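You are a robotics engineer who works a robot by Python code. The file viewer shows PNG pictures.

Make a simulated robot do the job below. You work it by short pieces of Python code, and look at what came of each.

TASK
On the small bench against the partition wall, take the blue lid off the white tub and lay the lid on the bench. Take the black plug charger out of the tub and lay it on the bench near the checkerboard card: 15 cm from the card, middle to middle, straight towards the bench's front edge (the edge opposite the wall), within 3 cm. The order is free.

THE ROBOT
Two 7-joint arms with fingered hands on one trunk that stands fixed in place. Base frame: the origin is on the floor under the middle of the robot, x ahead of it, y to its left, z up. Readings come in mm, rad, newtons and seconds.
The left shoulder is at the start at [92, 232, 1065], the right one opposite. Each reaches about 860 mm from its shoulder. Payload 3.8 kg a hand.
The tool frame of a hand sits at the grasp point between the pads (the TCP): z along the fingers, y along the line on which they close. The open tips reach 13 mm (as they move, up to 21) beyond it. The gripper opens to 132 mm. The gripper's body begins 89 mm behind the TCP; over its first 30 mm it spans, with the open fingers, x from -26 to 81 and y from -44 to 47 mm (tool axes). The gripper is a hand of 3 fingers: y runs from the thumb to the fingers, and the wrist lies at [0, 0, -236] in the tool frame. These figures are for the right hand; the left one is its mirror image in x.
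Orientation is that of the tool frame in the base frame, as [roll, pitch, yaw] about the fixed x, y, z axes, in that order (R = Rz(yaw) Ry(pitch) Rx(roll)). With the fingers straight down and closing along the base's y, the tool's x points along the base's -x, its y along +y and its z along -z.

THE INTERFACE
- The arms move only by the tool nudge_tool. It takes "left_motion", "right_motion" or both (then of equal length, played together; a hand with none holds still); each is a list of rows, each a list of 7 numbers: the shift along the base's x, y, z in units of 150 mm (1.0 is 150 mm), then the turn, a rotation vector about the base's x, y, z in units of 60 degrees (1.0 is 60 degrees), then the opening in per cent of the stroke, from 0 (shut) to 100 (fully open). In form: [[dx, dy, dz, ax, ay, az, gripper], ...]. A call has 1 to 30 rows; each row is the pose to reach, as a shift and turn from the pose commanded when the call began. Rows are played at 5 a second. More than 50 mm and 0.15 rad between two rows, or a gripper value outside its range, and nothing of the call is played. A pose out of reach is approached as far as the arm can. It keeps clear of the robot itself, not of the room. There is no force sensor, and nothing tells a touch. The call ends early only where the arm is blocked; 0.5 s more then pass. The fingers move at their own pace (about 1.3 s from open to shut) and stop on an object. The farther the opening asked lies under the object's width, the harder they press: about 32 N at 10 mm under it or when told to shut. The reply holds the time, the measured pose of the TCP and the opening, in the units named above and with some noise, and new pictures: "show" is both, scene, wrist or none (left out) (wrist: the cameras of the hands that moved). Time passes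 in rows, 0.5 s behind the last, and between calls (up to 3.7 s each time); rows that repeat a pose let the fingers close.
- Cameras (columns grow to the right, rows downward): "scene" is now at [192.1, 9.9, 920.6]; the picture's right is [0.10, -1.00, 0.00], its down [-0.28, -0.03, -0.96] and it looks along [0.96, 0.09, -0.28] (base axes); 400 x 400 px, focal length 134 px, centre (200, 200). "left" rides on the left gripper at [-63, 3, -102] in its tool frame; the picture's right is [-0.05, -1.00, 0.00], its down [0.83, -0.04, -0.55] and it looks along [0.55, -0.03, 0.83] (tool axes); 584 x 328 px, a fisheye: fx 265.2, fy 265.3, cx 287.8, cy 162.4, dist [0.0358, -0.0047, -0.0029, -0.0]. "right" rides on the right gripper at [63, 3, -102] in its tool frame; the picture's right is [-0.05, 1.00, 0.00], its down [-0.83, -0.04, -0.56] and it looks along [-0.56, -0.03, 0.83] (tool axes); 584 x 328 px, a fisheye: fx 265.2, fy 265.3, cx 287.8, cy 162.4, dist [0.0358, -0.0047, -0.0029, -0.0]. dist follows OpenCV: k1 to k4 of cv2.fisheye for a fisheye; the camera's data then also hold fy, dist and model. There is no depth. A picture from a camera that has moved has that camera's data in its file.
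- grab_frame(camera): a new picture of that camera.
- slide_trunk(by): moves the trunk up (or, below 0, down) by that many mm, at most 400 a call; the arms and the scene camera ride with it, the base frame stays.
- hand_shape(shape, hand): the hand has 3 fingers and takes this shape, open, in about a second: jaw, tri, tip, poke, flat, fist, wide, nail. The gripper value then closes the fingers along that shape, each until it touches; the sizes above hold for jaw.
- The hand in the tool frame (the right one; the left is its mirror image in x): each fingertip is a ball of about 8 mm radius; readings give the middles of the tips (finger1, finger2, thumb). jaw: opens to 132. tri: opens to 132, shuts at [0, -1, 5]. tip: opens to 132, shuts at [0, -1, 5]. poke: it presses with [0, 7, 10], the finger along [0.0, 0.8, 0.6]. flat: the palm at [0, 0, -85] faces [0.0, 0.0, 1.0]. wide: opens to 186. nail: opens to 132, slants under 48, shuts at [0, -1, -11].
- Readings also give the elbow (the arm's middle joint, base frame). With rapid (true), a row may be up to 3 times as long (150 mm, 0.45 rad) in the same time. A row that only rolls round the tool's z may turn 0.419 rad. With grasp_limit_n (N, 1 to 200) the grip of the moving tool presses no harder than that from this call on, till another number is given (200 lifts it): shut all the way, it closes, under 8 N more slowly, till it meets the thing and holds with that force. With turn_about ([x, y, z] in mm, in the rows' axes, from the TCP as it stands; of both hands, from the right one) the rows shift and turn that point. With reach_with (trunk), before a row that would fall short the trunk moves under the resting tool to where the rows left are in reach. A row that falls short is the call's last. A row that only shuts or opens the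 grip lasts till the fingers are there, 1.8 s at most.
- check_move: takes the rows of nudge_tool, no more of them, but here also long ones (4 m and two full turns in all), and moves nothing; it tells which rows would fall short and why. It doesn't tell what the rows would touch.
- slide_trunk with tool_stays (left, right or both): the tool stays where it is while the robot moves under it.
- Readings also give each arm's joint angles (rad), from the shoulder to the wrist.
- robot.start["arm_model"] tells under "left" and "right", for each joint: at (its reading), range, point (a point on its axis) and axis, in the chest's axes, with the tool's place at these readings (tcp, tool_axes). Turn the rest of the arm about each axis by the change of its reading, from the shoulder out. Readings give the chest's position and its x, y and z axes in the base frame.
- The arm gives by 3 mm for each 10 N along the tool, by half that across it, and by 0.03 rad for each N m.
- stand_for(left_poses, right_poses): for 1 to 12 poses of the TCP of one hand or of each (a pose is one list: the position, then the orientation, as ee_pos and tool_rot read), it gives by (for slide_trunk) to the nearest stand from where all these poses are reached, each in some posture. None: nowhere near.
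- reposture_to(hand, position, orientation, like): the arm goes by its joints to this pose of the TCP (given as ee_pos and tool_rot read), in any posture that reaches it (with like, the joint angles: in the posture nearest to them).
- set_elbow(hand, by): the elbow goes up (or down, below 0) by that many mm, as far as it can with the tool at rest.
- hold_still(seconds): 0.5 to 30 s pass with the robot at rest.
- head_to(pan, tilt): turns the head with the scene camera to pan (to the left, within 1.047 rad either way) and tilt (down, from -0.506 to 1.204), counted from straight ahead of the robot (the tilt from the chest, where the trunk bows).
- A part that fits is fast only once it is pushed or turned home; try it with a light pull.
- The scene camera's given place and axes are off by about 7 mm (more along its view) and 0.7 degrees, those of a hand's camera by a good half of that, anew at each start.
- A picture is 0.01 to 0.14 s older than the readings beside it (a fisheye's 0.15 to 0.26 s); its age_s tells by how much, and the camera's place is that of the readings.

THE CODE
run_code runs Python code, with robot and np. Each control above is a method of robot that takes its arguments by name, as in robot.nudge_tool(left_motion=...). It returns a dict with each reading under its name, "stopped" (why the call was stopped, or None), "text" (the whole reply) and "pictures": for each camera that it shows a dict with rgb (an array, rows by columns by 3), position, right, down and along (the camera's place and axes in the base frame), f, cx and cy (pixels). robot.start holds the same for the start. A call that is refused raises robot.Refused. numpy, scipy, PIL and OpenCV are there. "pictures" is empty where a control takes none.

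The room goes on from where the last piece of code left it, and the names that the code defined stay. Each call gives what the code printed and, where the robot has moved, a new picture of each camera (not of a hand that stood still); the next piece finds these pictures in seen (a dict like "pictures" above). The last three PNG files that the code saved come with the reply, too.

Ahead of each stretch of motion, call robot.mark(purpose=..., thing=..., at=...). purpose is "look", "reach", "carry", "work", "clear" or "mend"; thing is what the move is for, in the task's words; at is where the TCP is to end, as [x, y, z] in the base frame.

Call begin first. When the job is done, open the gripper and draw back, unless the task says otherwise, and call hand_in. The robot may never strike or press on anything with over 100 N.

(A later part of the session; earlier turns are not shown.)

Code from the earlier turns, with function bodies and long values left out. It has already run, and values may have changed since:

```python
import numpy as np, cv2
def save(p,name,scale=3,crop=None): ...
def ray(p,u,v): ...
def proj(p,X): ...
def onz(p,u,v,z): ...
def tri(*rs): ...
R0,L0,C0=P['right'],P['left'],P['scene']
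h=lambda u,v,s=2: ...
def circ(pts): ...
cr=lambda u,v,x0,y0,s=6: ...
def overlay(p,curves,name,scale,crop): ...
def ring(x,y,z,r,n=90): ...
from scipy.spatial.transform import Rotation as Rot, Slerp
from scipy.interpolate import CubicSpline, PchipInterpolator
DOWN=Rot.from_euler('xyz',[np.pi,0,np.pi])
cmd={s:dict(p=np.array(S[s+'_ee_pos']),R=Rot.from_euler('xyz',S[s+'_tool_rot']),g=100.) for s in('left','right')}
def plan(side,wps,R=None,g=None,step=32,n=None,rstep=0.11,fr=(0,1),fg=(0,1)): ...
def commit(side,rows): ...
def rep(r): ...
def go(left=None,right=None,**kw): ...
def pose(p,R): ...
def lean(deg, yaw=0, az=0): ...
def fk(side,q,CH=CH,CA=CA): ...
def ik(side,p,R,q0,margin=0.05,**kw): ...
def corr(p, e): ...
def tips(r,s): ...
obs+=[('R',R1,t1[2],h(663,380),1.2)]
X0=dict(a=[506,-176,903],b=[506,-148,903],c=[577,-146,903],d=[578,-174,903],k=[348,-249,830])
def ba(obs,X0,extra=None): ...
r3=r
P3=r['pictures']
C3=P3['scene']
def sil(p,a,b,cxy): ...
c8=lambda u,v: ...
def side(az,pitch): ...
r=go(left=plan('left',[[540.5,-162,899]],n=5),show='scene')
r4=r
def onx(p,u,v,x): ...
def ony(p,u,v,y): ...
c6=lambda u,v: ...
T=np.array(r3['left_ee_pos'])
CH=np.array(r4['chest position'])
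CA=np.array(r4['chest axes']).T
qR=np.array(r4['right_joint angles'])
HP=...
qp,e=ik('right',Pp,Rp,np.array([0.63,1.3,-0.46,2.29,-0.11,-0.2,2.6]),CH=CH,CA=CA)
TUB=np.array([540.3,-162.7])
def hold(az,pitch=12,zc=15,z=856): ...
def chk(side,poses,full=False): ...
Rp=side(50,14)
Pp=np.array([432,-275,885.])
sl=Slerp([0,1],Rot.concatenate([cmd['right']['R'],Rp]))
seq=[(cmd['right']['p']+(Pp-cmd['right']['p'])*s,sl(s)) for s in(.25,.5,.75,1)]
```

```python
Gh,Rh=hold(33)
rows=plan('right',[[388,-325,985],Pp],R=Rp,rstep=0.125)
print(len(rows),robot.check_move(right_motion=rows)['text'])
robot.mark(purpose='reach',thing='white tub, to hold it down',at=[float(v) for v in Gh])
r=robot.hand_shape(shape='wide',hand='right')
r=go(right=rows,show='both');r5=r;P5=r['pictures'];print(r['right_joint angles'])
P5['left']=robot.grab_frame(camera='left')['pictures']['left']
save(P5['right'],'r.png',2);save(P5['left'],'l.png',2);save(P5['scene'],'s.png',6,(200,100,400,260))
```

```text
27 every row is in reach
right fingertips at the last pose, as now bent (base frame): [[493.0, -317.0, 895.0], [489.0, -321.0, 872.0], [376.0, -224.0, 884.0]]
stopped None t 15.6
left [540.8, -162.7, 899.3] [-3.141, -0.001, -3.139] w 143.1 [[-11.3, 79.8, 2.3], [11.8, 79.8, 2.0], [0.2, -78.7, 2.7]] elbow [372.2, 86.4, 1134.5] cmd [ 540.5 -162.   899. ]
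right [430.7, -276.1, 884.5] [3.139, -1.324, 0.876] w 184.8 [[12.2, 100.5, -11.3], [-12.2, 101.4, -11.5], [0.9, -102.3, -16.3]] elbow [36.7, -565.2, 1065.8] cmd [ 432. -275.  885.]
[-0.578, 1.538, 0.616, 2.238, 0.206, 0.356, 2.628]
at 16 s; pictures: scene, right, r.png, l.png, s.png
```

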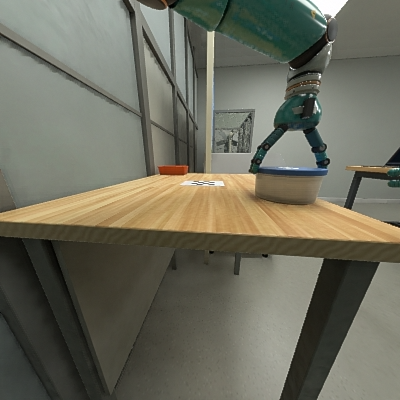

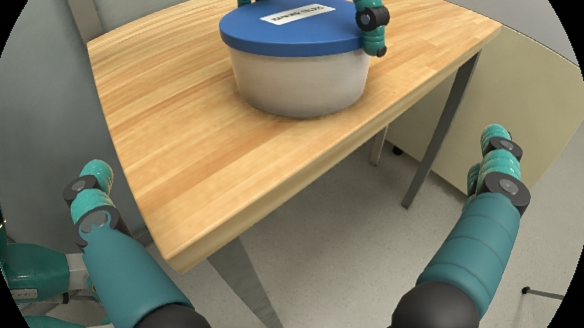

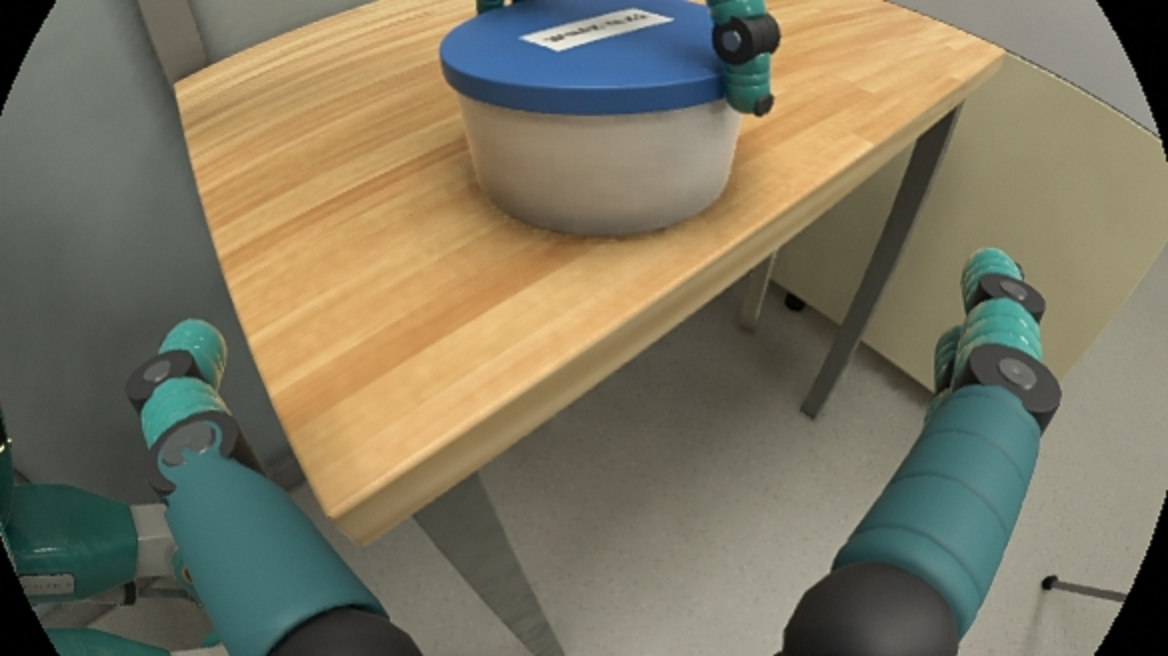

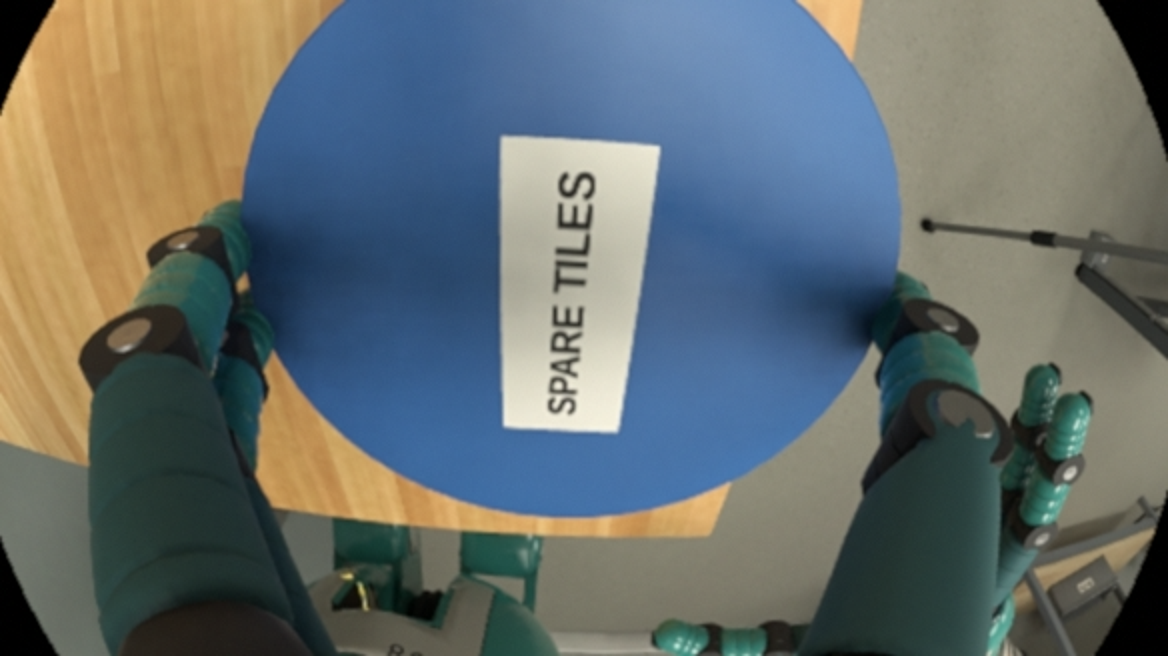

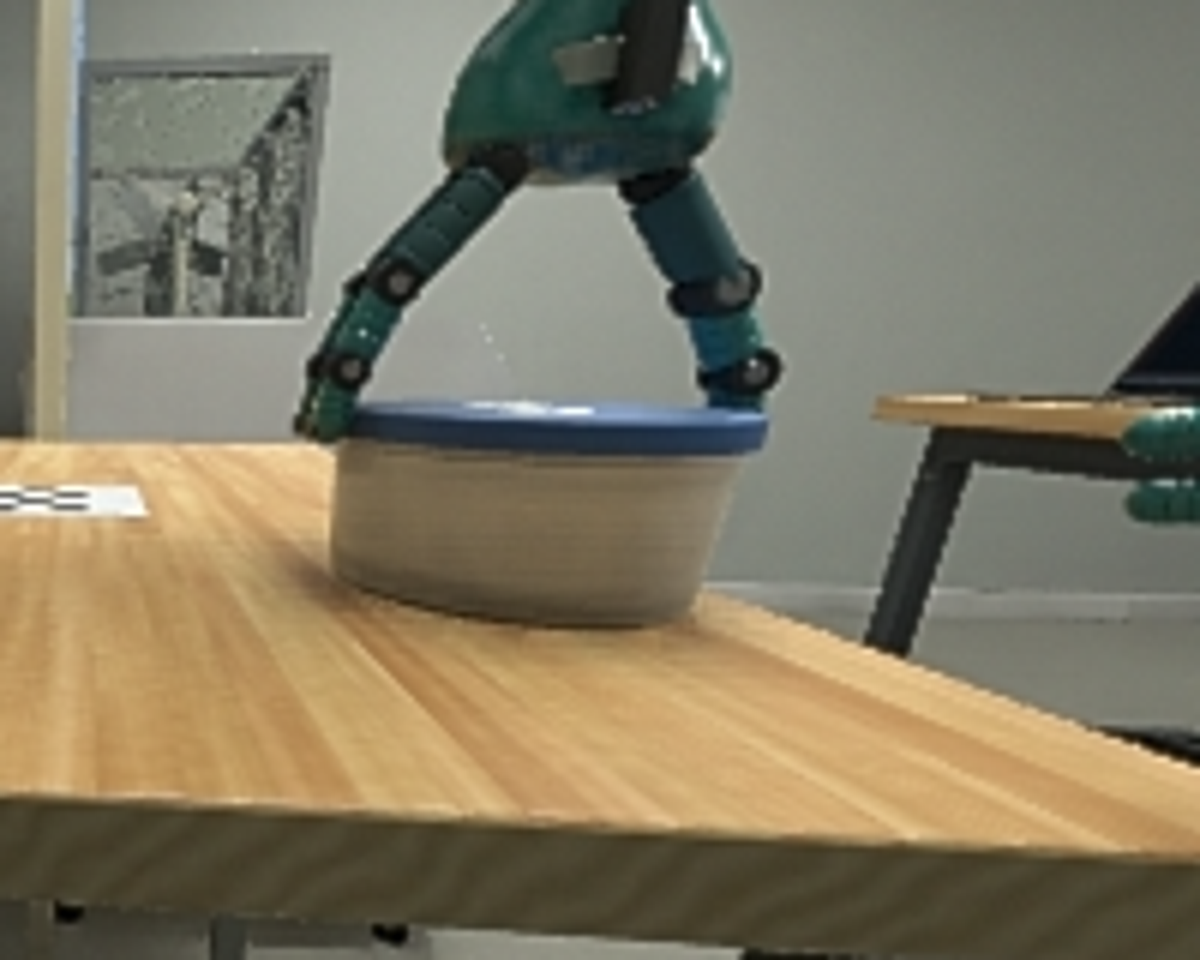

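```python
R5=P5['right'];L5=P5['left']
obs+=[('R',R5,'k',h(332,516),1.2),('L',L5,'k',h(710,536),.8),('R',R5,'f',h(1004,53),.8),('R',R0,'f',h(635,624),.8)]
X0['f']=[1150,-250,830]
obs+=[('R',R5,tips(r5,'left')[2],h(749,93),1.5)]
tr5=tips(r5,'right');print(proj(L5,tr5)*2+.5,proj(R5,tips(r5,'left'))*2+.5)
obs+=[('L',L5,tr5[0],h(1073,410),1.5),('L',L5,tr5[1],h(1043,380),1.5),('L',L5,tr5[2],h(672,638),1.5)]
E,X,res=ba(obs,X0,lambda X:[(X[n][2]-X['a'][2])/.3 for n in 'bcd']+[(X['f'][2]-X['k'][2])/.3])
print({k:np.r_[v[:3],np.degrees(v[3:])] for k,v in E.items()},X,res[-40:])
rows=plan('right',[[480,-214,862],Gh],R=Rh,step=22)
HP2=np.array([[12,100,-11],[-12,100,-11],[0,-101,-16],[12,68,-57],[-12,68,-57],[0,-68,-57],[-12,28,-88],[-41,0,-97],[-45,0,-126]]);rad=np.array([8,8,8,12,12,12,14,0,0])
LT=tips(r5,'left')[2]
for w in rows:
    p=cmd['right']['p']+np.array(w[:3])*150;R=Rot.from_rotvec(np.array(w[3:6])*np.pi/3)*cmd['right']['R'];H=p+R.apply(HP2)
    print(p,'low',(H[:,2]-rad).min().round(1),'to tub',(np.hypot(*(H[:,:2]-TUB).T)-rad-67).min().round(),'to Lthumb',(np.linalg.norm(H-LT,axis=1)-rad-8).min().round())
print(robot.check_move(right_motion=rows)['text'])
```

```text
[[1056.6  417.9]
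 [1028.6  385.6]
 [ 673.1  633.2]] [[517.4   4.5]
 [482.7  13.5]
 [747.6  83. ]]
{'L': array([-0.6,  4.1,  7.6,  0.1,  0.2, -0. ]), 'R': array([-1.6,  2.8, -6.2,  0.4, -0.3, -0.2])} {'a': array([ 502.8, -175.4,  903. ]), 'b': array([ 503.4, -146.7,  903.1]), 'c': array([ 573.9, -146.7,  903. ]), 'd': array([ 573.9, -175. ,  903. ]), 'k': array([ 345.4, -250. ,  829.9]), 'f': array([1149.5, -253.4,  829.8])} [-0.6 -0.7  1.   0.6 -0.2  0.5 -0.2 -0.3 -0.1  1.2  0.8 -0.6  0.3 -0.8
 -0.1 -0.4  0.1 -1.6 -0.8  0.1 -0.7 -0.7  1.2 -1.  -0.2  1.4  2.5  0.2
  0.6 -0.1 -0.5  0.9 -2.1  1.3 -0.8 -0.6  0.2 -0.2 -0.2 -0.1]
[ 436.6 -267.9  881.6] low 864.6 to tub 105.0 to Lthumb 88.0
[ 444.5 -256.7  876.4] low 859.4 to tub 95.0 to Lthumb 77.0
[ 455.1 -242.8  870.6] low 853.3 to tub 82.0 to Lthumb 65.0
[ 467.8 -227.5  865.4] low 847.5 to tub 69.0 to Lthumb 52.0
[ 481.7 -212.2  861.7] low 843.3 to tub 56.0 to Lthumb 40.0
[ 496. -198.  859.] low 840.1 to tub 45.0 to Lthumb 32.0
[ 509.5 -185.8  857.1] low 837.8 to tub 36.0 to Lthumb 29.0
[ 520.6 -176.5  856.2] low 836.5 to tub 24.0 to Lthumb 18.0
[ 527.7 -170.9  856. ] low 836.1 to tub 17.0 to Lthumb 11.0
every row is in reach
right fingertips at the last pose, as now bent (base frame): [[574.0, -261.0, 870.0], [570.0, -264.0, 847.0], [458.0, -94.0, 859.0]]
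at 16 s; pictures: scene
```

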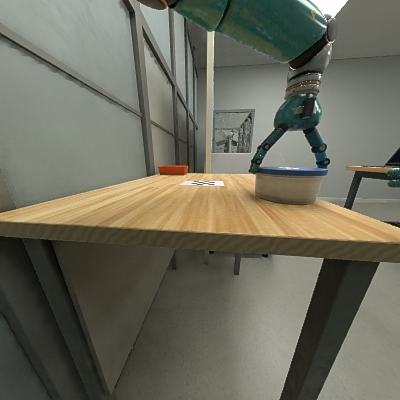

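```python
robot.mark(purpose='reach',thing='white tub, to hold it down',at=[float(v) for v in Gh])
rows=plan('right',[[480,-214,862],Gh],R=Rh,step=22,g=86,fg=(0.7,1))
r=go(right=rows,show='both');r6=r;P6=r['pictures'];print(r['right_joint angles'],tips(r,'right'))
P6['left']=robot.grab_frame(camera='left')['pictures']['left']
save(P6['right'],'r.png',2);save(P6['left'],'l.png',2);save(P6['scene'],'s.png',6,(200,100,400,260))
```

```text
stopped None t 18.0
left [540.7, -162.7, 899.2] [-3.141, -0.001, -3.139] w 141.3 [[-11.9, 79.7, 1.4], [11.8, 79.8, 2.0], [0.4, -77.5, 2.4]] elbow [372.2, 81.2, 1135.9] cmd [ 540.5 -162.   899. ]
right [525.8, -171.5, 854.8] [-3.135, -1.359, 0.575] w 161.8 [[11.5, 88.4, -4.0], [-12.3, 88.5, -4.0], [0.2, -88.6, -5.1]] elbow [137.5, -521.4, 887.6] cmd [ 527.7 -170.9  856. ]
[0.492, 1.159, -0.272, 2.342, 0.199, -0.476, 2.431] [[ 573.1 -246.2  866.8]
 [ 569.  -249.   843.5]
 [ 473.  -100.2  856.2]]
at 18 s; pictures: scene, right, r.png, l.png, s.png
```

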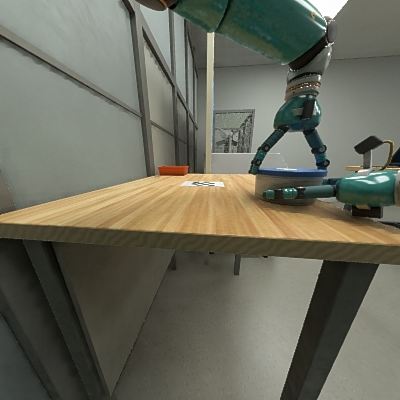

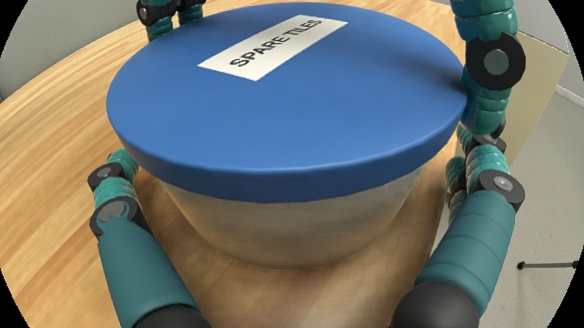

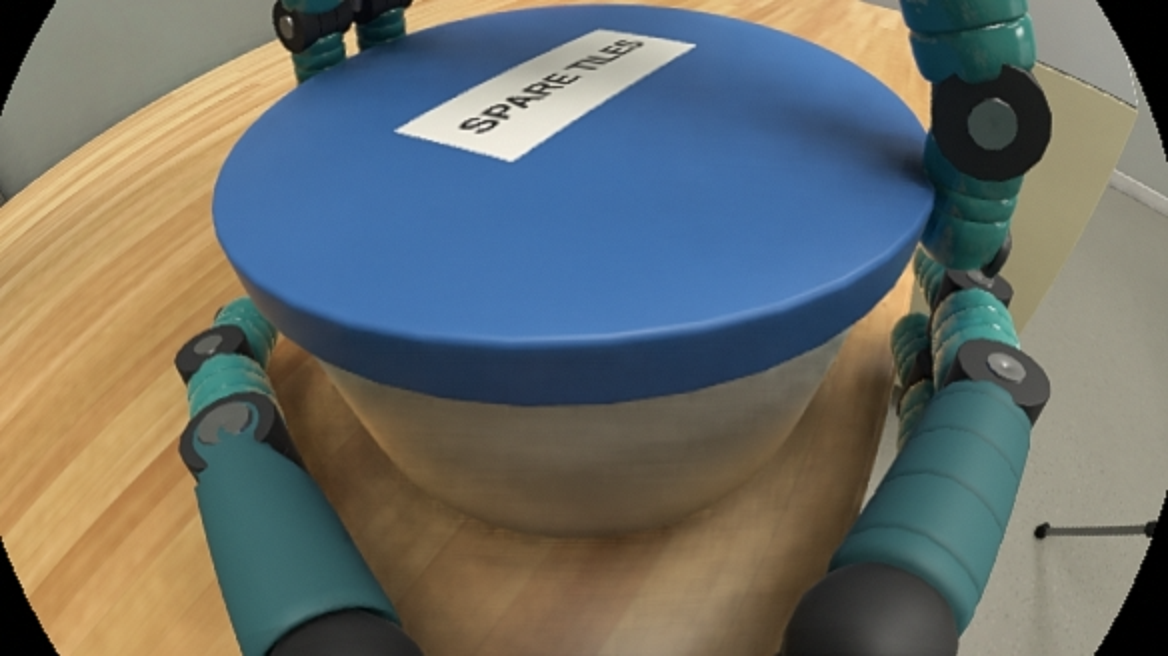

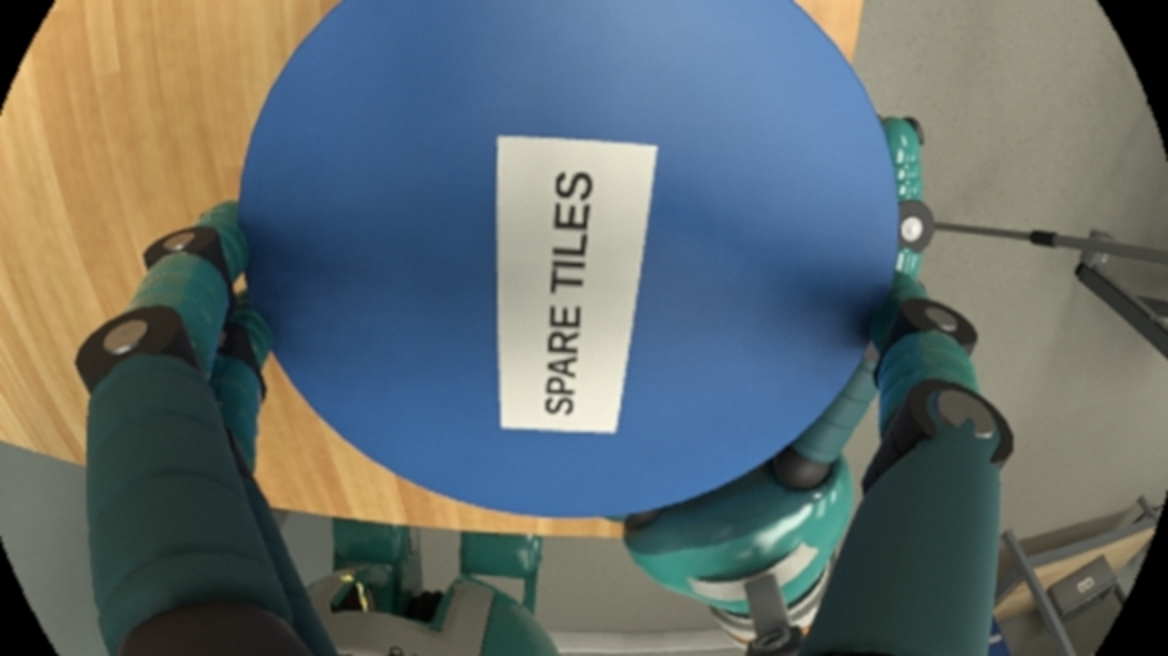

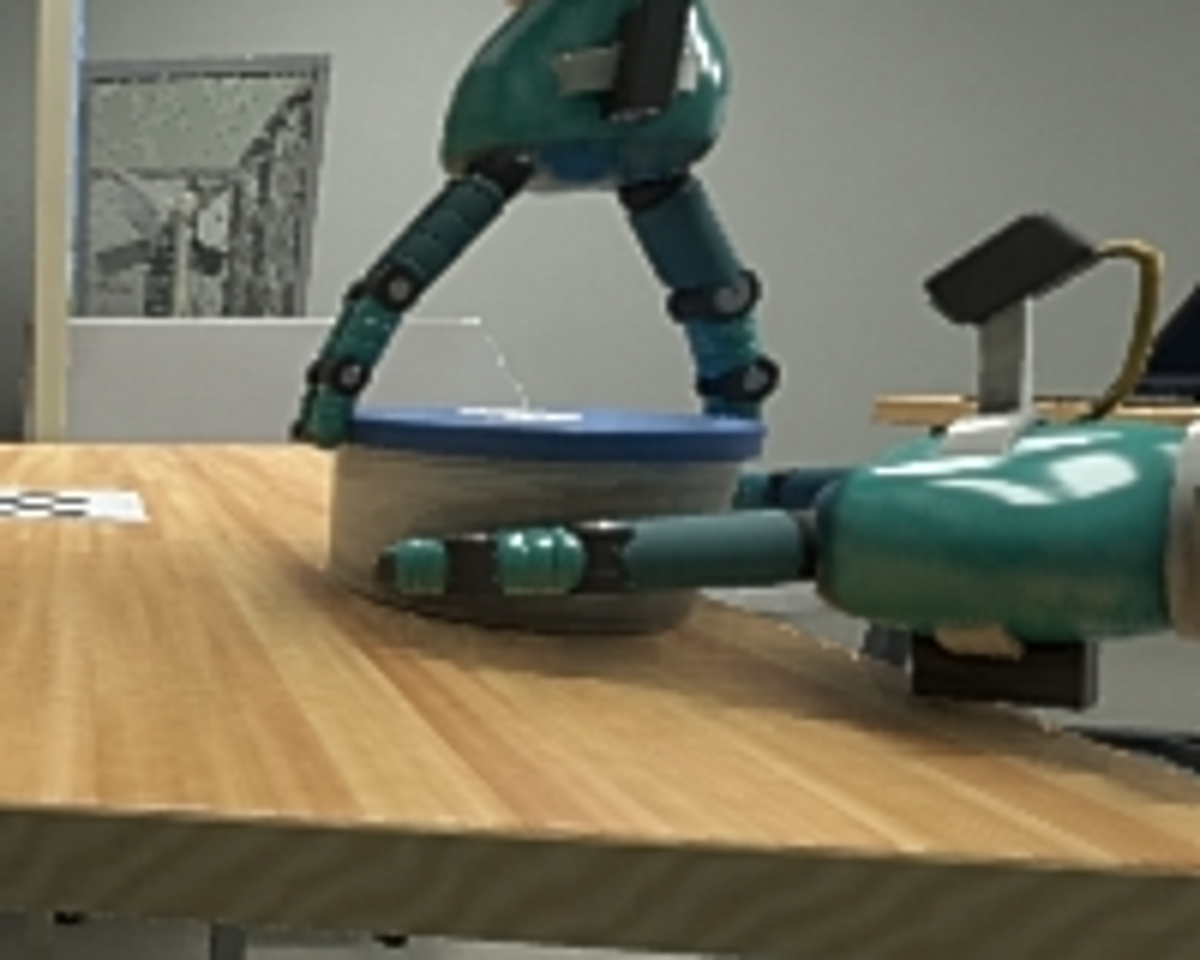

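```python
robot.mark(purpose='work',thing='white tub, held down',at=[float(v) for v in Gh])
r=go(right=[[0,0,0,0,0,0,55.]],grasp_limit_n=25,show='both');r7=r;P7=r['pictures'];print(tips(r,'right'),np.hypot(*(tips(r,'right')[:,:2]-TUB).T))
save(P7['right'],'r.png',2);save(P7['scene'],'s.png',6,(200,100,400,260))
```

```text
stopped None t 19.5
left [540.8, -162.2, 899.4] [3.138, 0.002, 3.139] w 141.0 [[-11.9, 79.7, 1.4], [11.8, 79.8, 2.0], [0.4, -77.5, 2.4]] elbow [371.2, 82.3, 1136.0] cmd [ 540.5 -162.   899. ]
right [525.6, -172.0, 854.9] [-3.129, -1.359, 0.57] w 123.5 [[11.9, 68.2, 4.8], [-12.1, 65.1, 6.7], [0.3, -72.6, 3.5]] elbow [133.7, -523.2, 888.2] cmd [ 527.7 -170.9  856. ]
[[ 569.1 -225.   865.3]
 [ 564.7 -224.1  841.5]
 [ 488.6 -109.4  854.6]] [68.7 66.1 74.2]
at 19 s; pictures: scene, right, r.png, s.png
```

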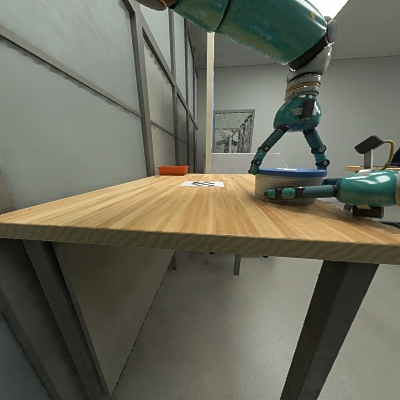

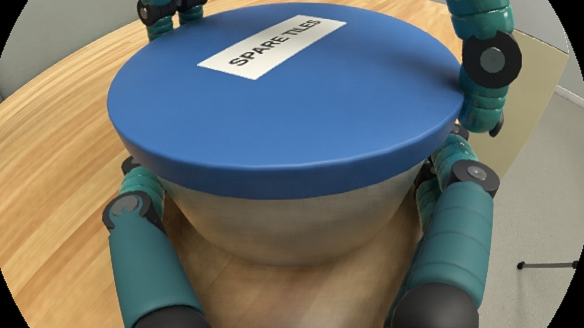

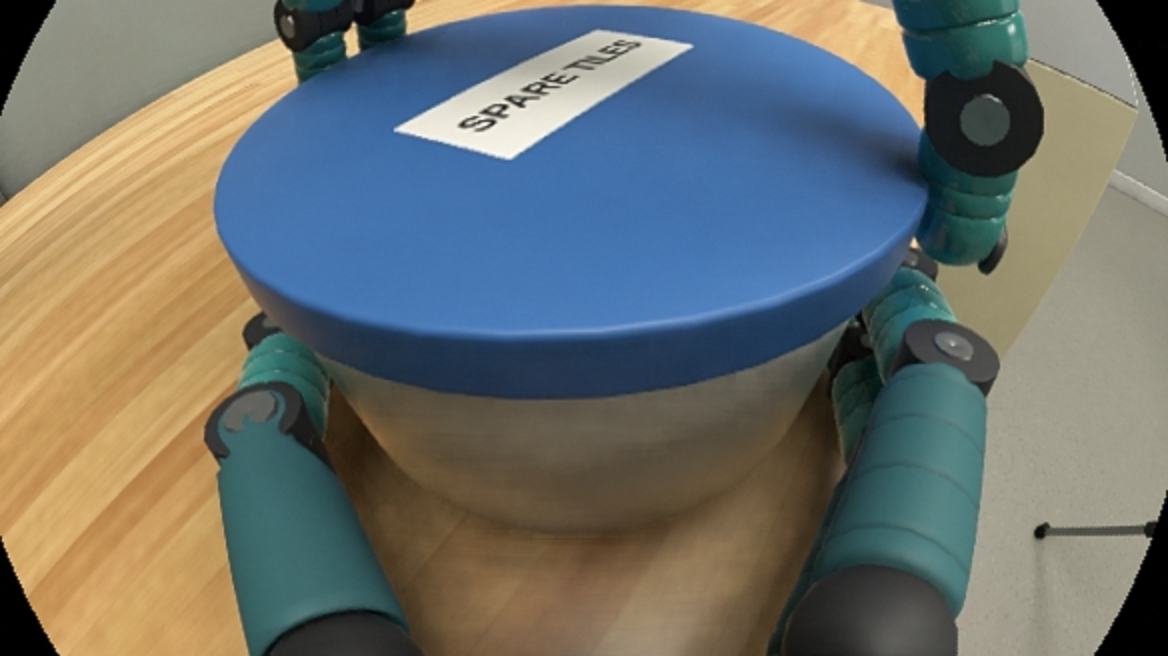

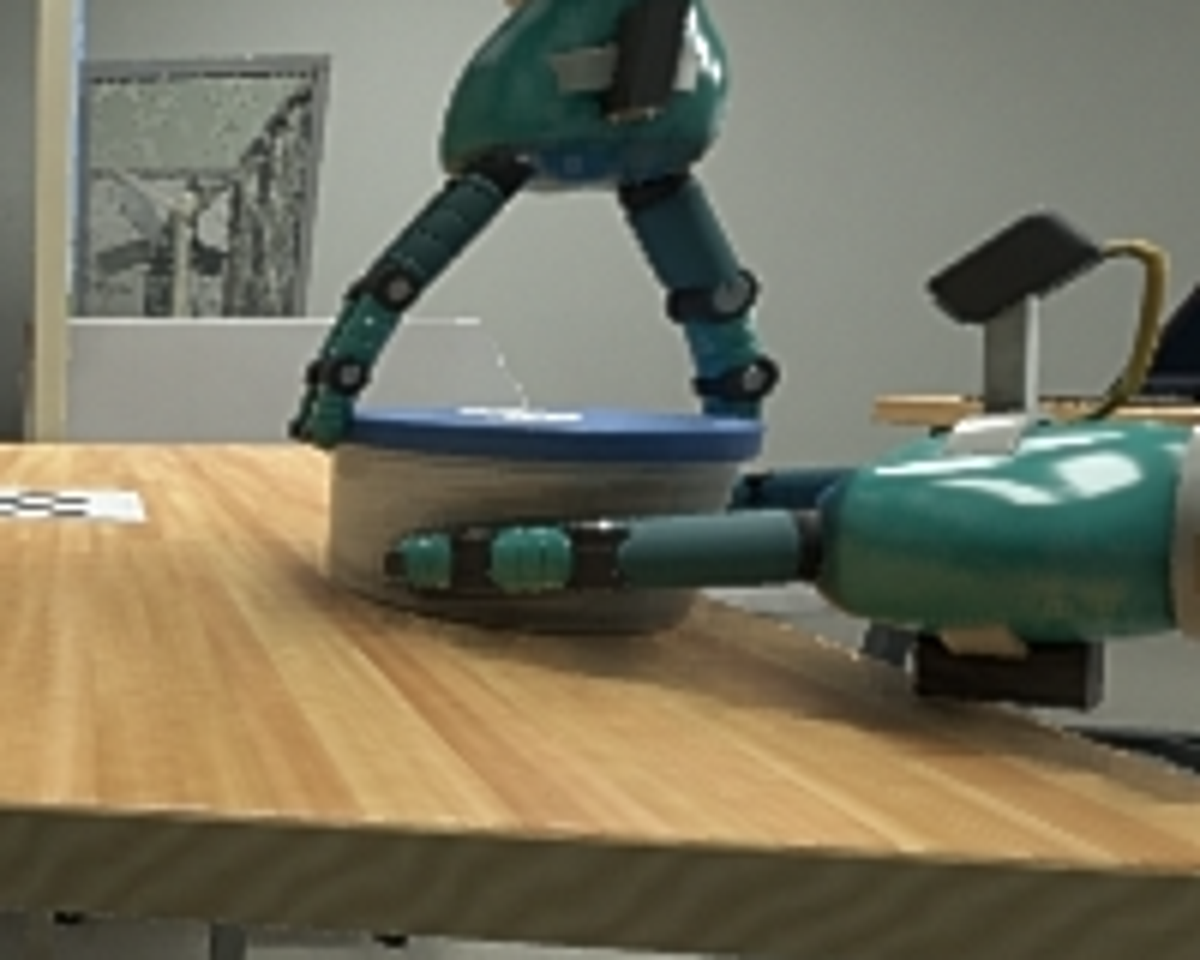

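```python
robot.mark(purpose='work',thing='blue lid, pulled off the tub',at=[540,-162,923])
r=go(left=plan('left',[[540.5,-162,923]],n=7),grasp_limit_n=28,show='both');r8=r;P8=r['pictures']
P8['right']=robot.grab_frame(camera='right')['pictures']['right']
save(P8['right'],'r.png',2);save(P8['scene'],'s.png',6,(200,100,400,260))
```

```text
stopped None t 21.1
left [539.3, -162.3, 924.4] [-3.141, 0.001, -3.139] w 140.4 [[-12.0, 78.8, 1.5], [11.8, 79.8, 2.0], [0.4, -77.5, 2.4]] elbow [364.9, 81.2, 1145.7] cmd [ 540.5 -162.   923. ]
right [526.4, -169.7, 855.2] [-3.131, -1.359, 0.574] w 122.6 [[11.9, 68.2, 4.8], [-12.1, 65.1, 6.7], [0.3, -72.6, 3.5]] elbow [137.0, -525.1, 887.2] cmd [ 527.7 -170.9  856. ]
at 21 s; pictures: scene, left, r.png, s.png
```

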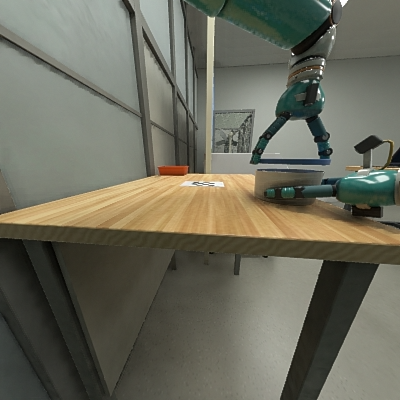

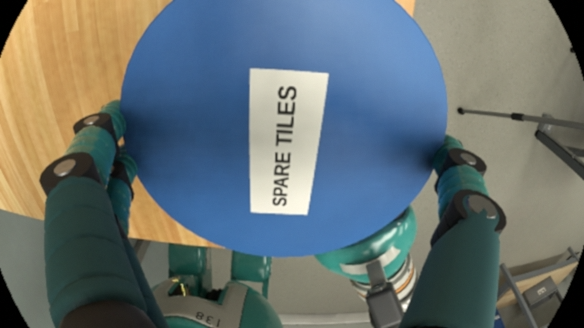

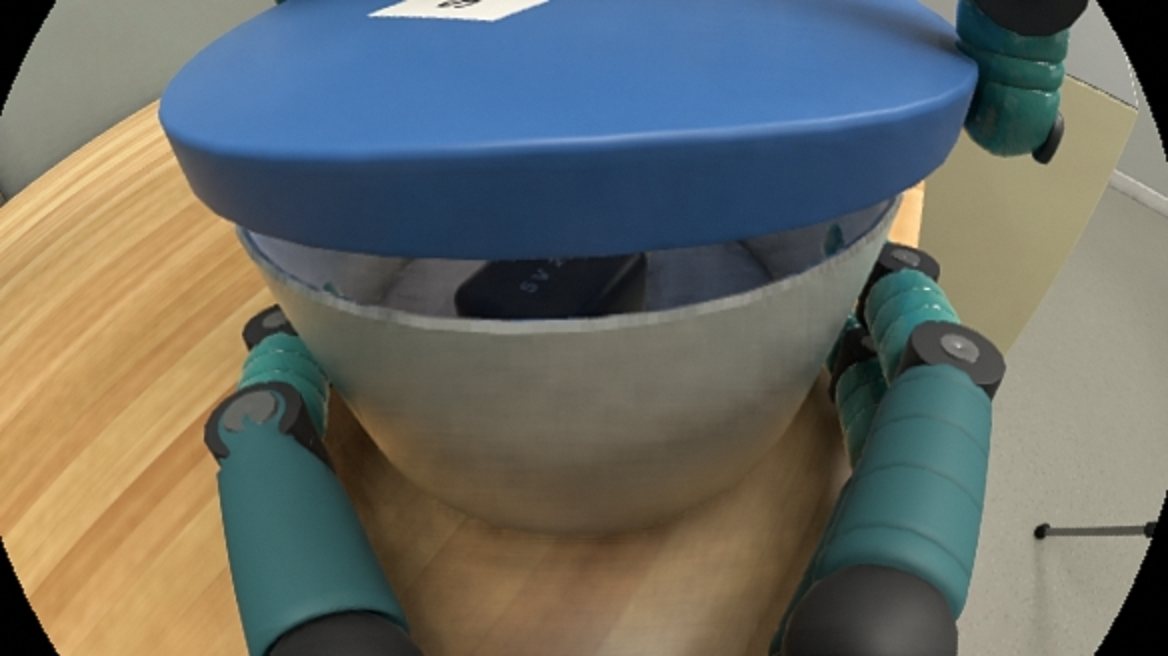

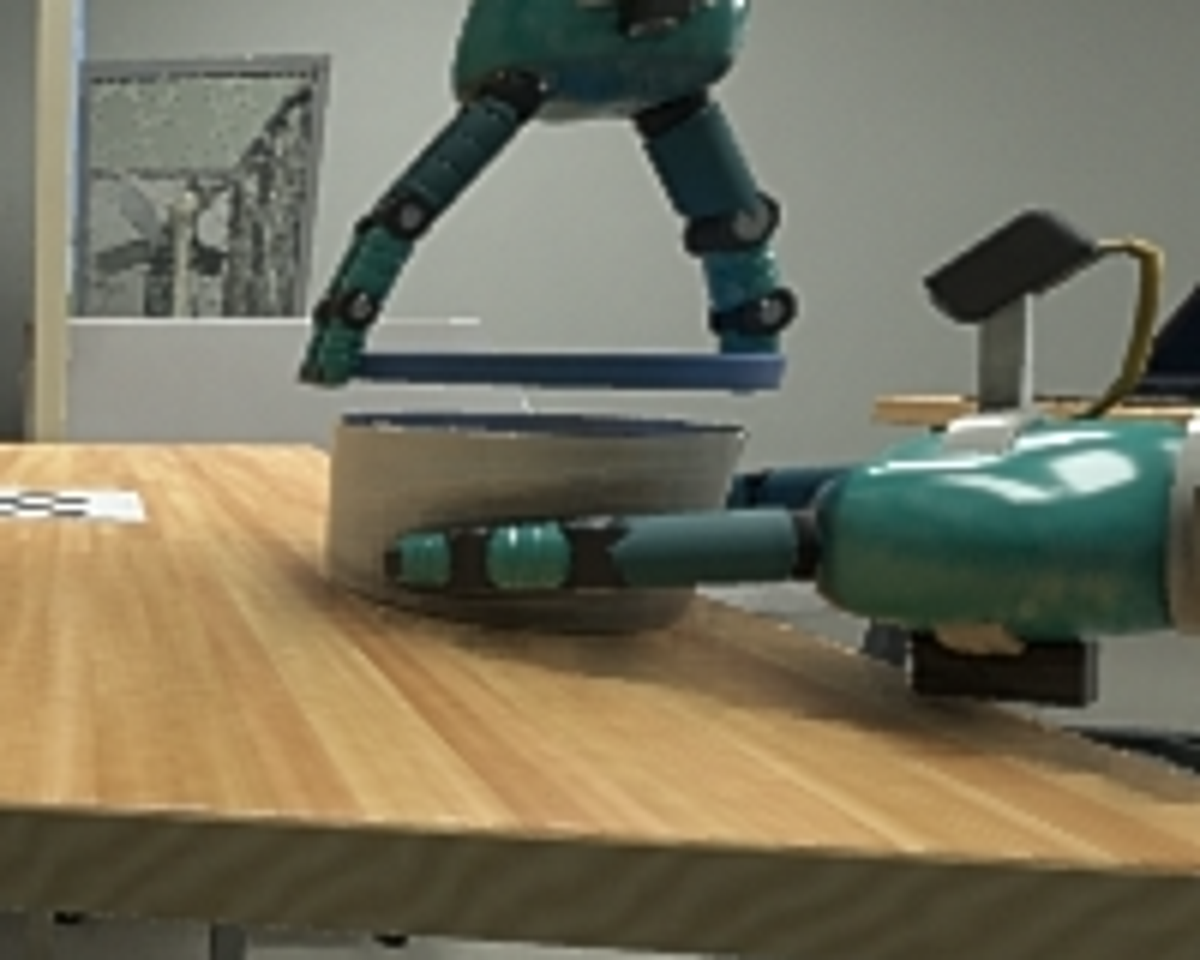

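```python
rows=plan('left',[[542,-125,936],[549,-20,930],[554,40,888],[555,50,840.5]],step=30)
print(len(rows),robot.check_move(left_motion=rows)['text'])
robot.mark(purpose='carry',thing='blue lid',at=[555,50,840])
r=go(left=rows,show='both');r9=r;P9=r['pictures'];print(tips(r,'left'))
P9['right']=robot.grab_frame(camera='right')['pictures']['right']
save(P9['right'],'r.png',2);save(P9['scene'],'s.png',6,(140,100,340,260))
```

```text
12 every row is in reach
left fingertips at the last pose, as now bent (base frame): [[568.0, 129.0, 839.0], [544.0, 130.0, 839.0], [555.0, -28.0, 839.0]]
stopped None t 23.9
left [553.4, 49.9, 840.9] [-3.141, -0.001, -3.139] w 140.4 [[-12.0, 78.8, 1.5], [11.8, 79.8, 2.0], [0.4, -77.5, 2.4]] elbow [398.9, 297.5, 1142.5] cmd [555.   50.  840.5]
right [526.7, -169.6, 854.9] [-3.133, -1.359, 0.574] w 122.6 [[11.9, 68.2, 4.8], [-12.1, 65.1, 6.7], [0.3, -72.6, 3.5]] elbow [137.0, -525.1, 887.2] cmd [ 527.7 -170.9  856. ]
[[565.2 128.7 839.3]
 [541.4 129.7 838.9]
 [553.2 -27.6 838.5]]
at 24 s; pictures: scene, left, r.png, s.png
```

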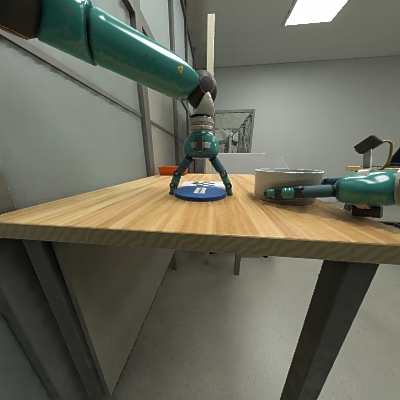

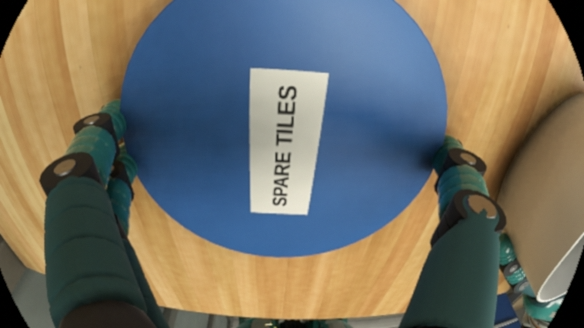

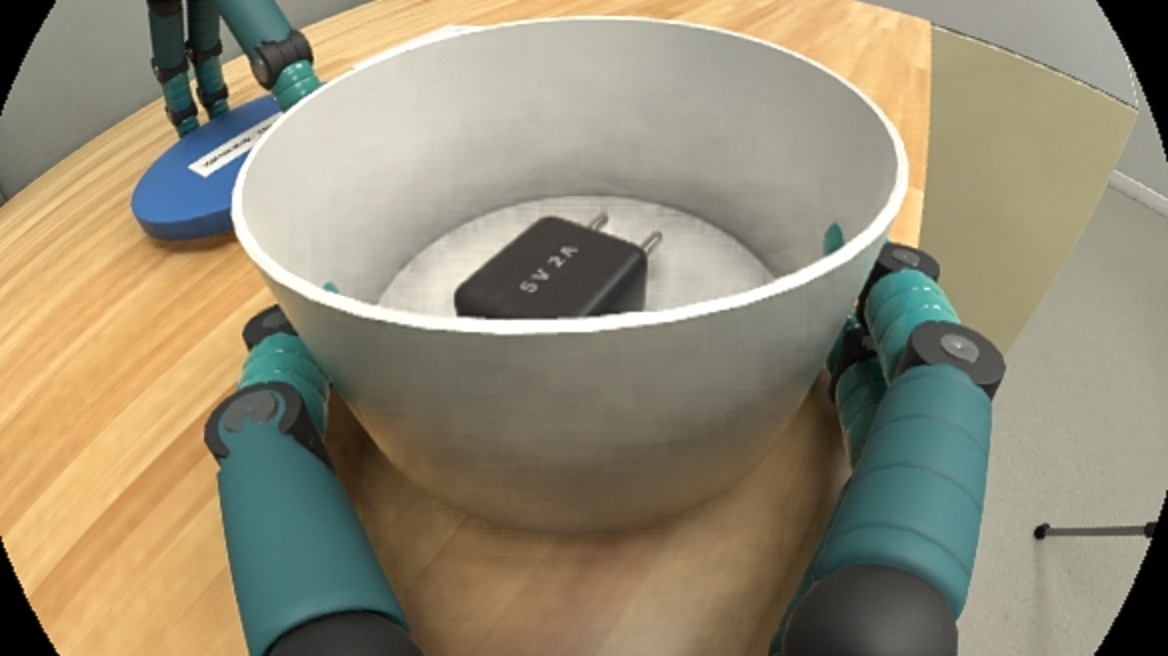

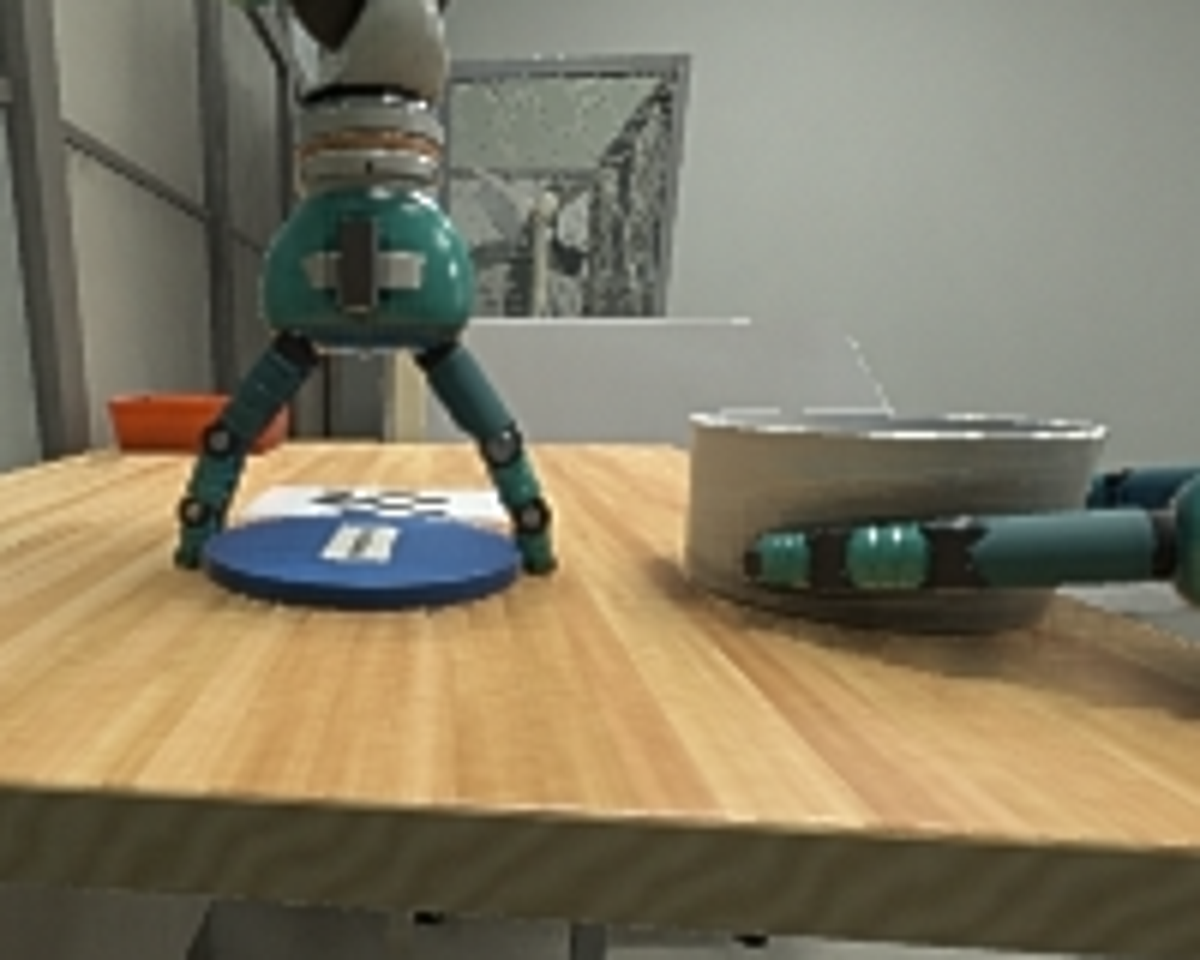

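```python
R9=corr(P9['right'],E['R']*np.array([1,.6,.5,1,1,1]))
save(P9['right'],'r.png',8,(210,90,350,175))
for z in(850,856,862):
    print(z,[onz(R9,*h(*uv),z) for uv in[(548,215),(647,251),(454,291),(585,316)]],'pins',[onz(R9,*h(*uv),(z+832)/2) for uv in[(604,215),(658,234)]])
rim=[(236,205),(270,130),(360,70),(480,30),(600,18),(740,38),(850,90),(903,170),(870,240),(760,295),(640,320),(500,326),(380,313),(280,275)]
for z in(898,901,904):print(z,circ([onz(R9,*h(*uv),z) for uv in rim]))
fl=[(380,300),(410,255),(470,217),(560,196),(650,203),(720,230),(772,275)]
for z in(830,833,836):print(z,circ([onz(R9,*h(*uv),z) for uv in fl]))
print(r9['chest position'],r9['right_joint angles'])
for pit in(75,70,65,60,55):
    Rg=side(0,pit)
    print(pit,chk('right',[([500,-188,865],side(33,14)),([480,-200,930],side(25,30)),([510,-175,965],side(10,50)),([530,-162,950],Rg),([540,-162,845],Rg),([540,-162,940],Rg),([650,-125,930],Rg),([735,-93,890],Rg),([735,-93,843],Rg)]))
```

```text
850 [array([ 558.2, -138.3,  850. ]), array([ 556.8, -172.4,  850. ]), array([ 518. , -136.7,  850. ]), array([ 527. , -171.2,  850. ])] pins [array([ 577.7, -146.1,  841. ]), array([ 576.8, -166.2,  841. ])]
856 [array([ 551. , -144.1,  856. ]), array([ 549.7, -175.8,  856. ]), array([ 513.5, -142.6,  856. ]), array([ 522. , -174.7,  856. ])] pins [array([ 573.8, -148.4,  844. ]), array([ 573., -168.,  844.])]
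862 [array([ 543.9, -149.8,  862. ]), array([ 542.7, -179.2,  862. ]), array([ 509.1, -148.4,  862. ]), array([ 517. , -178.2,  862. ])] pins [array([ 570. , -150.8,  847. ]), array([ 569.2, -169.7,  847. ])]
898 (array([ 541.1, -158.3,   69.1]), np.float64(1.817596727876193))
901 (array([ 534.6, -163. ,   63.9]), np.float64(1.6824748591602727))
904 (array([ 528. , -167.8,   58.8]), np.float64(1.5473529922515539))
830 (array([ 544.1, -154.9,   64.7]), np.float64(1.4610428992063191))
833 (array([ 541.6, -156.8,   62.9]), np.float64(1.4205911945898322))
836 (array([ 539.1, -158.7,   61.1]), np.float64(1.3801394919336687))
[46.9, 0.7, 1048.9] [0.494, 1.159, -0.272, 2.342, 0.201, -0.476, 2.431]
75 right hand would fall short: row 2, 3, 4 (row 2: joint 4 at its end (1 is at the shoulder); short by 46.0 mm and 0.209 rad; another posture of the arm reaches the last pose; with reach_with the robot looks for a place from which the rows are in reach)
70 right hand would fall short: row 2, 3, 4 (row 2: joint 4 at its end (1 is at the shoulder); short by 46.0 mm and 0.209 rad; another posture of the arm reaches the last pose; with reach_with the robot looks for a place from which the rows are in reach)
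65 right hand would fall short: row 2, 3, 4 (row 2: joint 4 at its end (1 is at the shoulder); short by 46.0 mm and 0.209 rad; another posture of the arm reaches the last pose; with reach_with the robot looks for a place from which the rows are in reach)
60 right hand would fall short: row 2, 3, 4, 5 (row 2: joint 4 at its end (1 is at the shoulder); short by 46.0 mm and 0.209 rad; another posture of the arm reaches the last pose; with reach_with the robot looks for a place from which the rows are in reach)
55 right hand would fall short: row 2, 3, 4, 5 (row 2: joint 4 at its end (1 is at the shoulder); short by 46.0 mm and 0.209 rad; another posture of the arm reaches the last pose; with reach_with the robot looks for a place from which the rows are in reach)
at 24 s; pictures: scene, r.png
```

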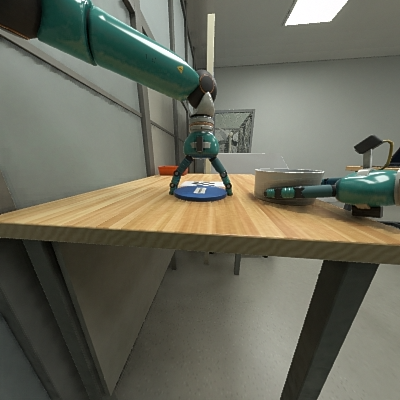

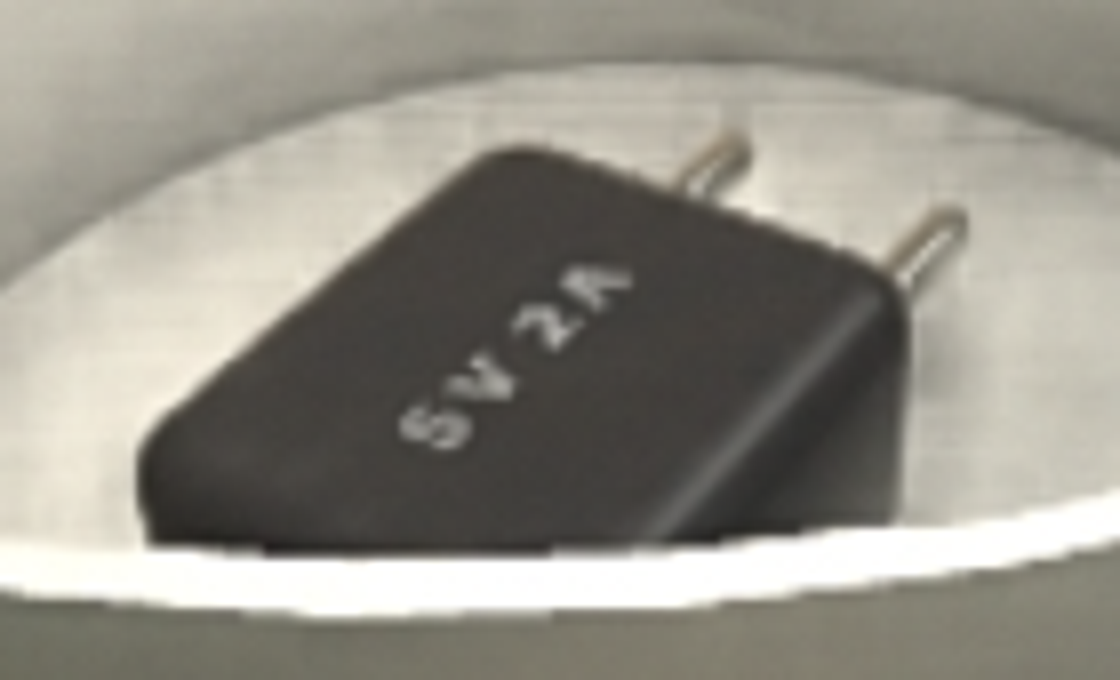

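```python
def keyrows(side_,keys,n):
    # keys: list of (fraction, pos, R, grip); smooth through them
    c=cmd[side_];ts=[0]+[k[0] for k in keys]
    Pp_=PchipInterpolator(ts,[c['p']]+[np.array(k[1],float) for k in keys])
    RV=PchipInterpolator(ts,[np.zeros(3)]+[(k[2]*c['R'].inv()).as_rotvec() for k in keys])
    G=PchipInterpolator(ts,[c['g']]+[k[3] for k in keys])
    return [[*map(float,(Pp_(t)-c['p'])/150),*map(float,RV(t)/(np.pi/3)),float(np.clip(G(t),0,100))] for t in np.arange(1,n+1)/n]
Rg=side(-2,74)
g0=cmd['right']['g'];cmd['right']['g']=96
rr=keyrows('right',[(.27,[528,-171,915],side(33,17),96),(.5,[528,-168,952],side(24,35),80),(.8,[522,-161,952],side(6,62),42),(1,[520,-159,935],Rg,32)],15)
cmd['right']['g']=g0
rr=[[0,0,0,0,0,0,g0],[0,0,0,0,0,0,96]]+rr
A=np.array(rr);print(np.linalg.norm(np.diff(A[:,:3],axis=0),axis=1).max()*150,np.linalg.norm(np.diff(A[:,3:6],axis=0),axis=1).max()*np.pi/3)
def fingerpts(w):
    t=w/2+8;zt=np.interp(w,[0,34,70,132,162,186],[5,12,13,5,-4,-11]);m=np.interp(w,[0,60,143,186],[30,42,58,68]);zm=np.interp(w,[0,60,143,186],[-36,-38,-45,-57])
    pts=[];rd=[]
    for x,sg in((12,1),(-12,1),(0,-1)):
        for a in np.linspace(0,1,5):
            pts+=[[x,sg*(25+(m-25)*a),-88+(zm+88)*a],[x,sg*(m+(t-m)*a),zm+(zt-zm)*a]];rd+=[12,11-3*a]
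    pts+=[[-20,0,-92],[-41,0,-97],[-45,0,-126],[0,0,-95]];rd+=[8,2,2,10]
    return np.array(pts),np.array(rd)
TUB2=np.array([540.5,-160.5])
def clear_tub(p,R,w):
    pts,rd=fingerpts(w);H=p+R.apply(pts);rr_=np.hypot(*(H[:,:2]-TUB2).T)
    wall=np.interp(H[:,2],[830,900],[63.5,67.5])
    return (np.hypot(rr_-wall,np.maximum(H[:,2]-901,0))-rd-1).min().round(1),(H[:,2]-rd).min().round(1)
for w in rr[1:]:
    p=cmd['right']['p']+np.array(w[:3])*150;R=Rot.from_rotvec(np.array(w[3:6])*np.pi/3)*cmd['right']['R']
    print(p,round(w[6]),clear_tub(p,R,w[6]*1.86))
print('grasp',[clear_tub(np.array([531,-159,859.]),Rg,w) for w in (60,54,48,34)])
gl=cmd['left']['g'];cmd['left']['g']=88
ll=keyrows('left',[(.3,[557,53,890],DOWN,88),(.75,[580,92,1005],DOWN,88),(1,[585,100,1025],DOWN,88)],15)
cmd['left']['g']=gl
ll=[[0,0,-1/150,0,0,0,gl],[0,0,-1/150,0,0,0,88]]+ll
print(robot.check_move(left_motion=ll,right_motion=rr)['text'])
ext=lambda p,R:[*map(float,(np.array(p)-cmd['right']['p'])/150),*map(float,(R*cmd['right']['R'].inv()).as_rotvec()/(np.pi/3)),30]
for xt in (735,750,765):
    print(xt,robot.check_move(right_motion=rr+[ext(p,Rg) for p in([531,-159,859],[525,-159,945],[650,-125,935],[xt,-93,900],[xt,-93,857])])['text'].split('\n')[0])
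```

```text
16.166311599865843 0.13671759523234425
[ 527.7 -170.9  856. ] 96 (np.float64(15.8), np.float64(834.1))
[ 527.8 -170.9  872.2] 96 (np.float64(14.7), np.float64(850.9))
[ 527.9 -171.   887.3] 96 (np.float64(14.2), np.float64(868.0))
[ 528.  -171.   901.4] 96 (np.float64(16.1), np.float64(884.2))
[ 528.  -171.   914.4] 96 (np.float64(21.7), np.float64(897.5))
[ 528.  -170.7  928. ] 94 (np.float64(28.0), np.float64(911.5))
[ 528.  -169.7  941.6] 89 (np.float64(34.3), np.float64(925.2))
[ 528.  -168.6  950.7] 83 (np.float64(37.4), np.float64(933.6))
[ 527.8 -167.4  952. ] 77 (np.float64(34.1), np.float64(933.2))
[ 526.7 -165.8  952. ] 68 (np.float64(29.5), np.float64(931.0))
[ 525.  -163.9  952. ] 58 (np.float64(28.0), np.float64(929.8))
[ 523.3 -162.2  952. ] 49 (np.float64(28.5), np.float64(928.8))
[ 522. -161.  952.] 42 (np.float64(29.4), np.float64(927.8))
[ 521.2 -160.1  949.4] 38 (np.float64(27.8), np.float64(924.5))
[ 520.5 -159.5  942.9] 34 (np.float64(23.9), np.float64(918.8))
[ 520. -159.  935.] 32 (np.float64(18.8), np.float64(911.5))
grasp [(np.float64(2.5), np.float64(835.5)), (np.float64(3.4), np.float64(835.6)), (np.float64(4.4), np.float64(835.8)), (np.float64(6.6), np.float64(836.2))]
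every row is in reach
left fingertips at the last pose, as now bent (base frame): [[598.0, 179.0, 1024.0], [574.0, 180.0, 1024.0], [585.0, 22.0, 1024.0]]
right fingertips at the last pose, as now bent (base frame): [[530.0, -228.0, 933.0], [507.0, -225.0, 926.0], [523.0, -86.0, 931.0]]
735 every row is in reach
750 every row is in reach
765 right hand would fall short: row 21 (row 21: the arm is stretched; short by 3.0 mm and 0.0 rad; another posture of the arm reaches the last pose; with reach_with the robot looks for a place from which the rows are in reach)
at 24 s; pictures: scene
```

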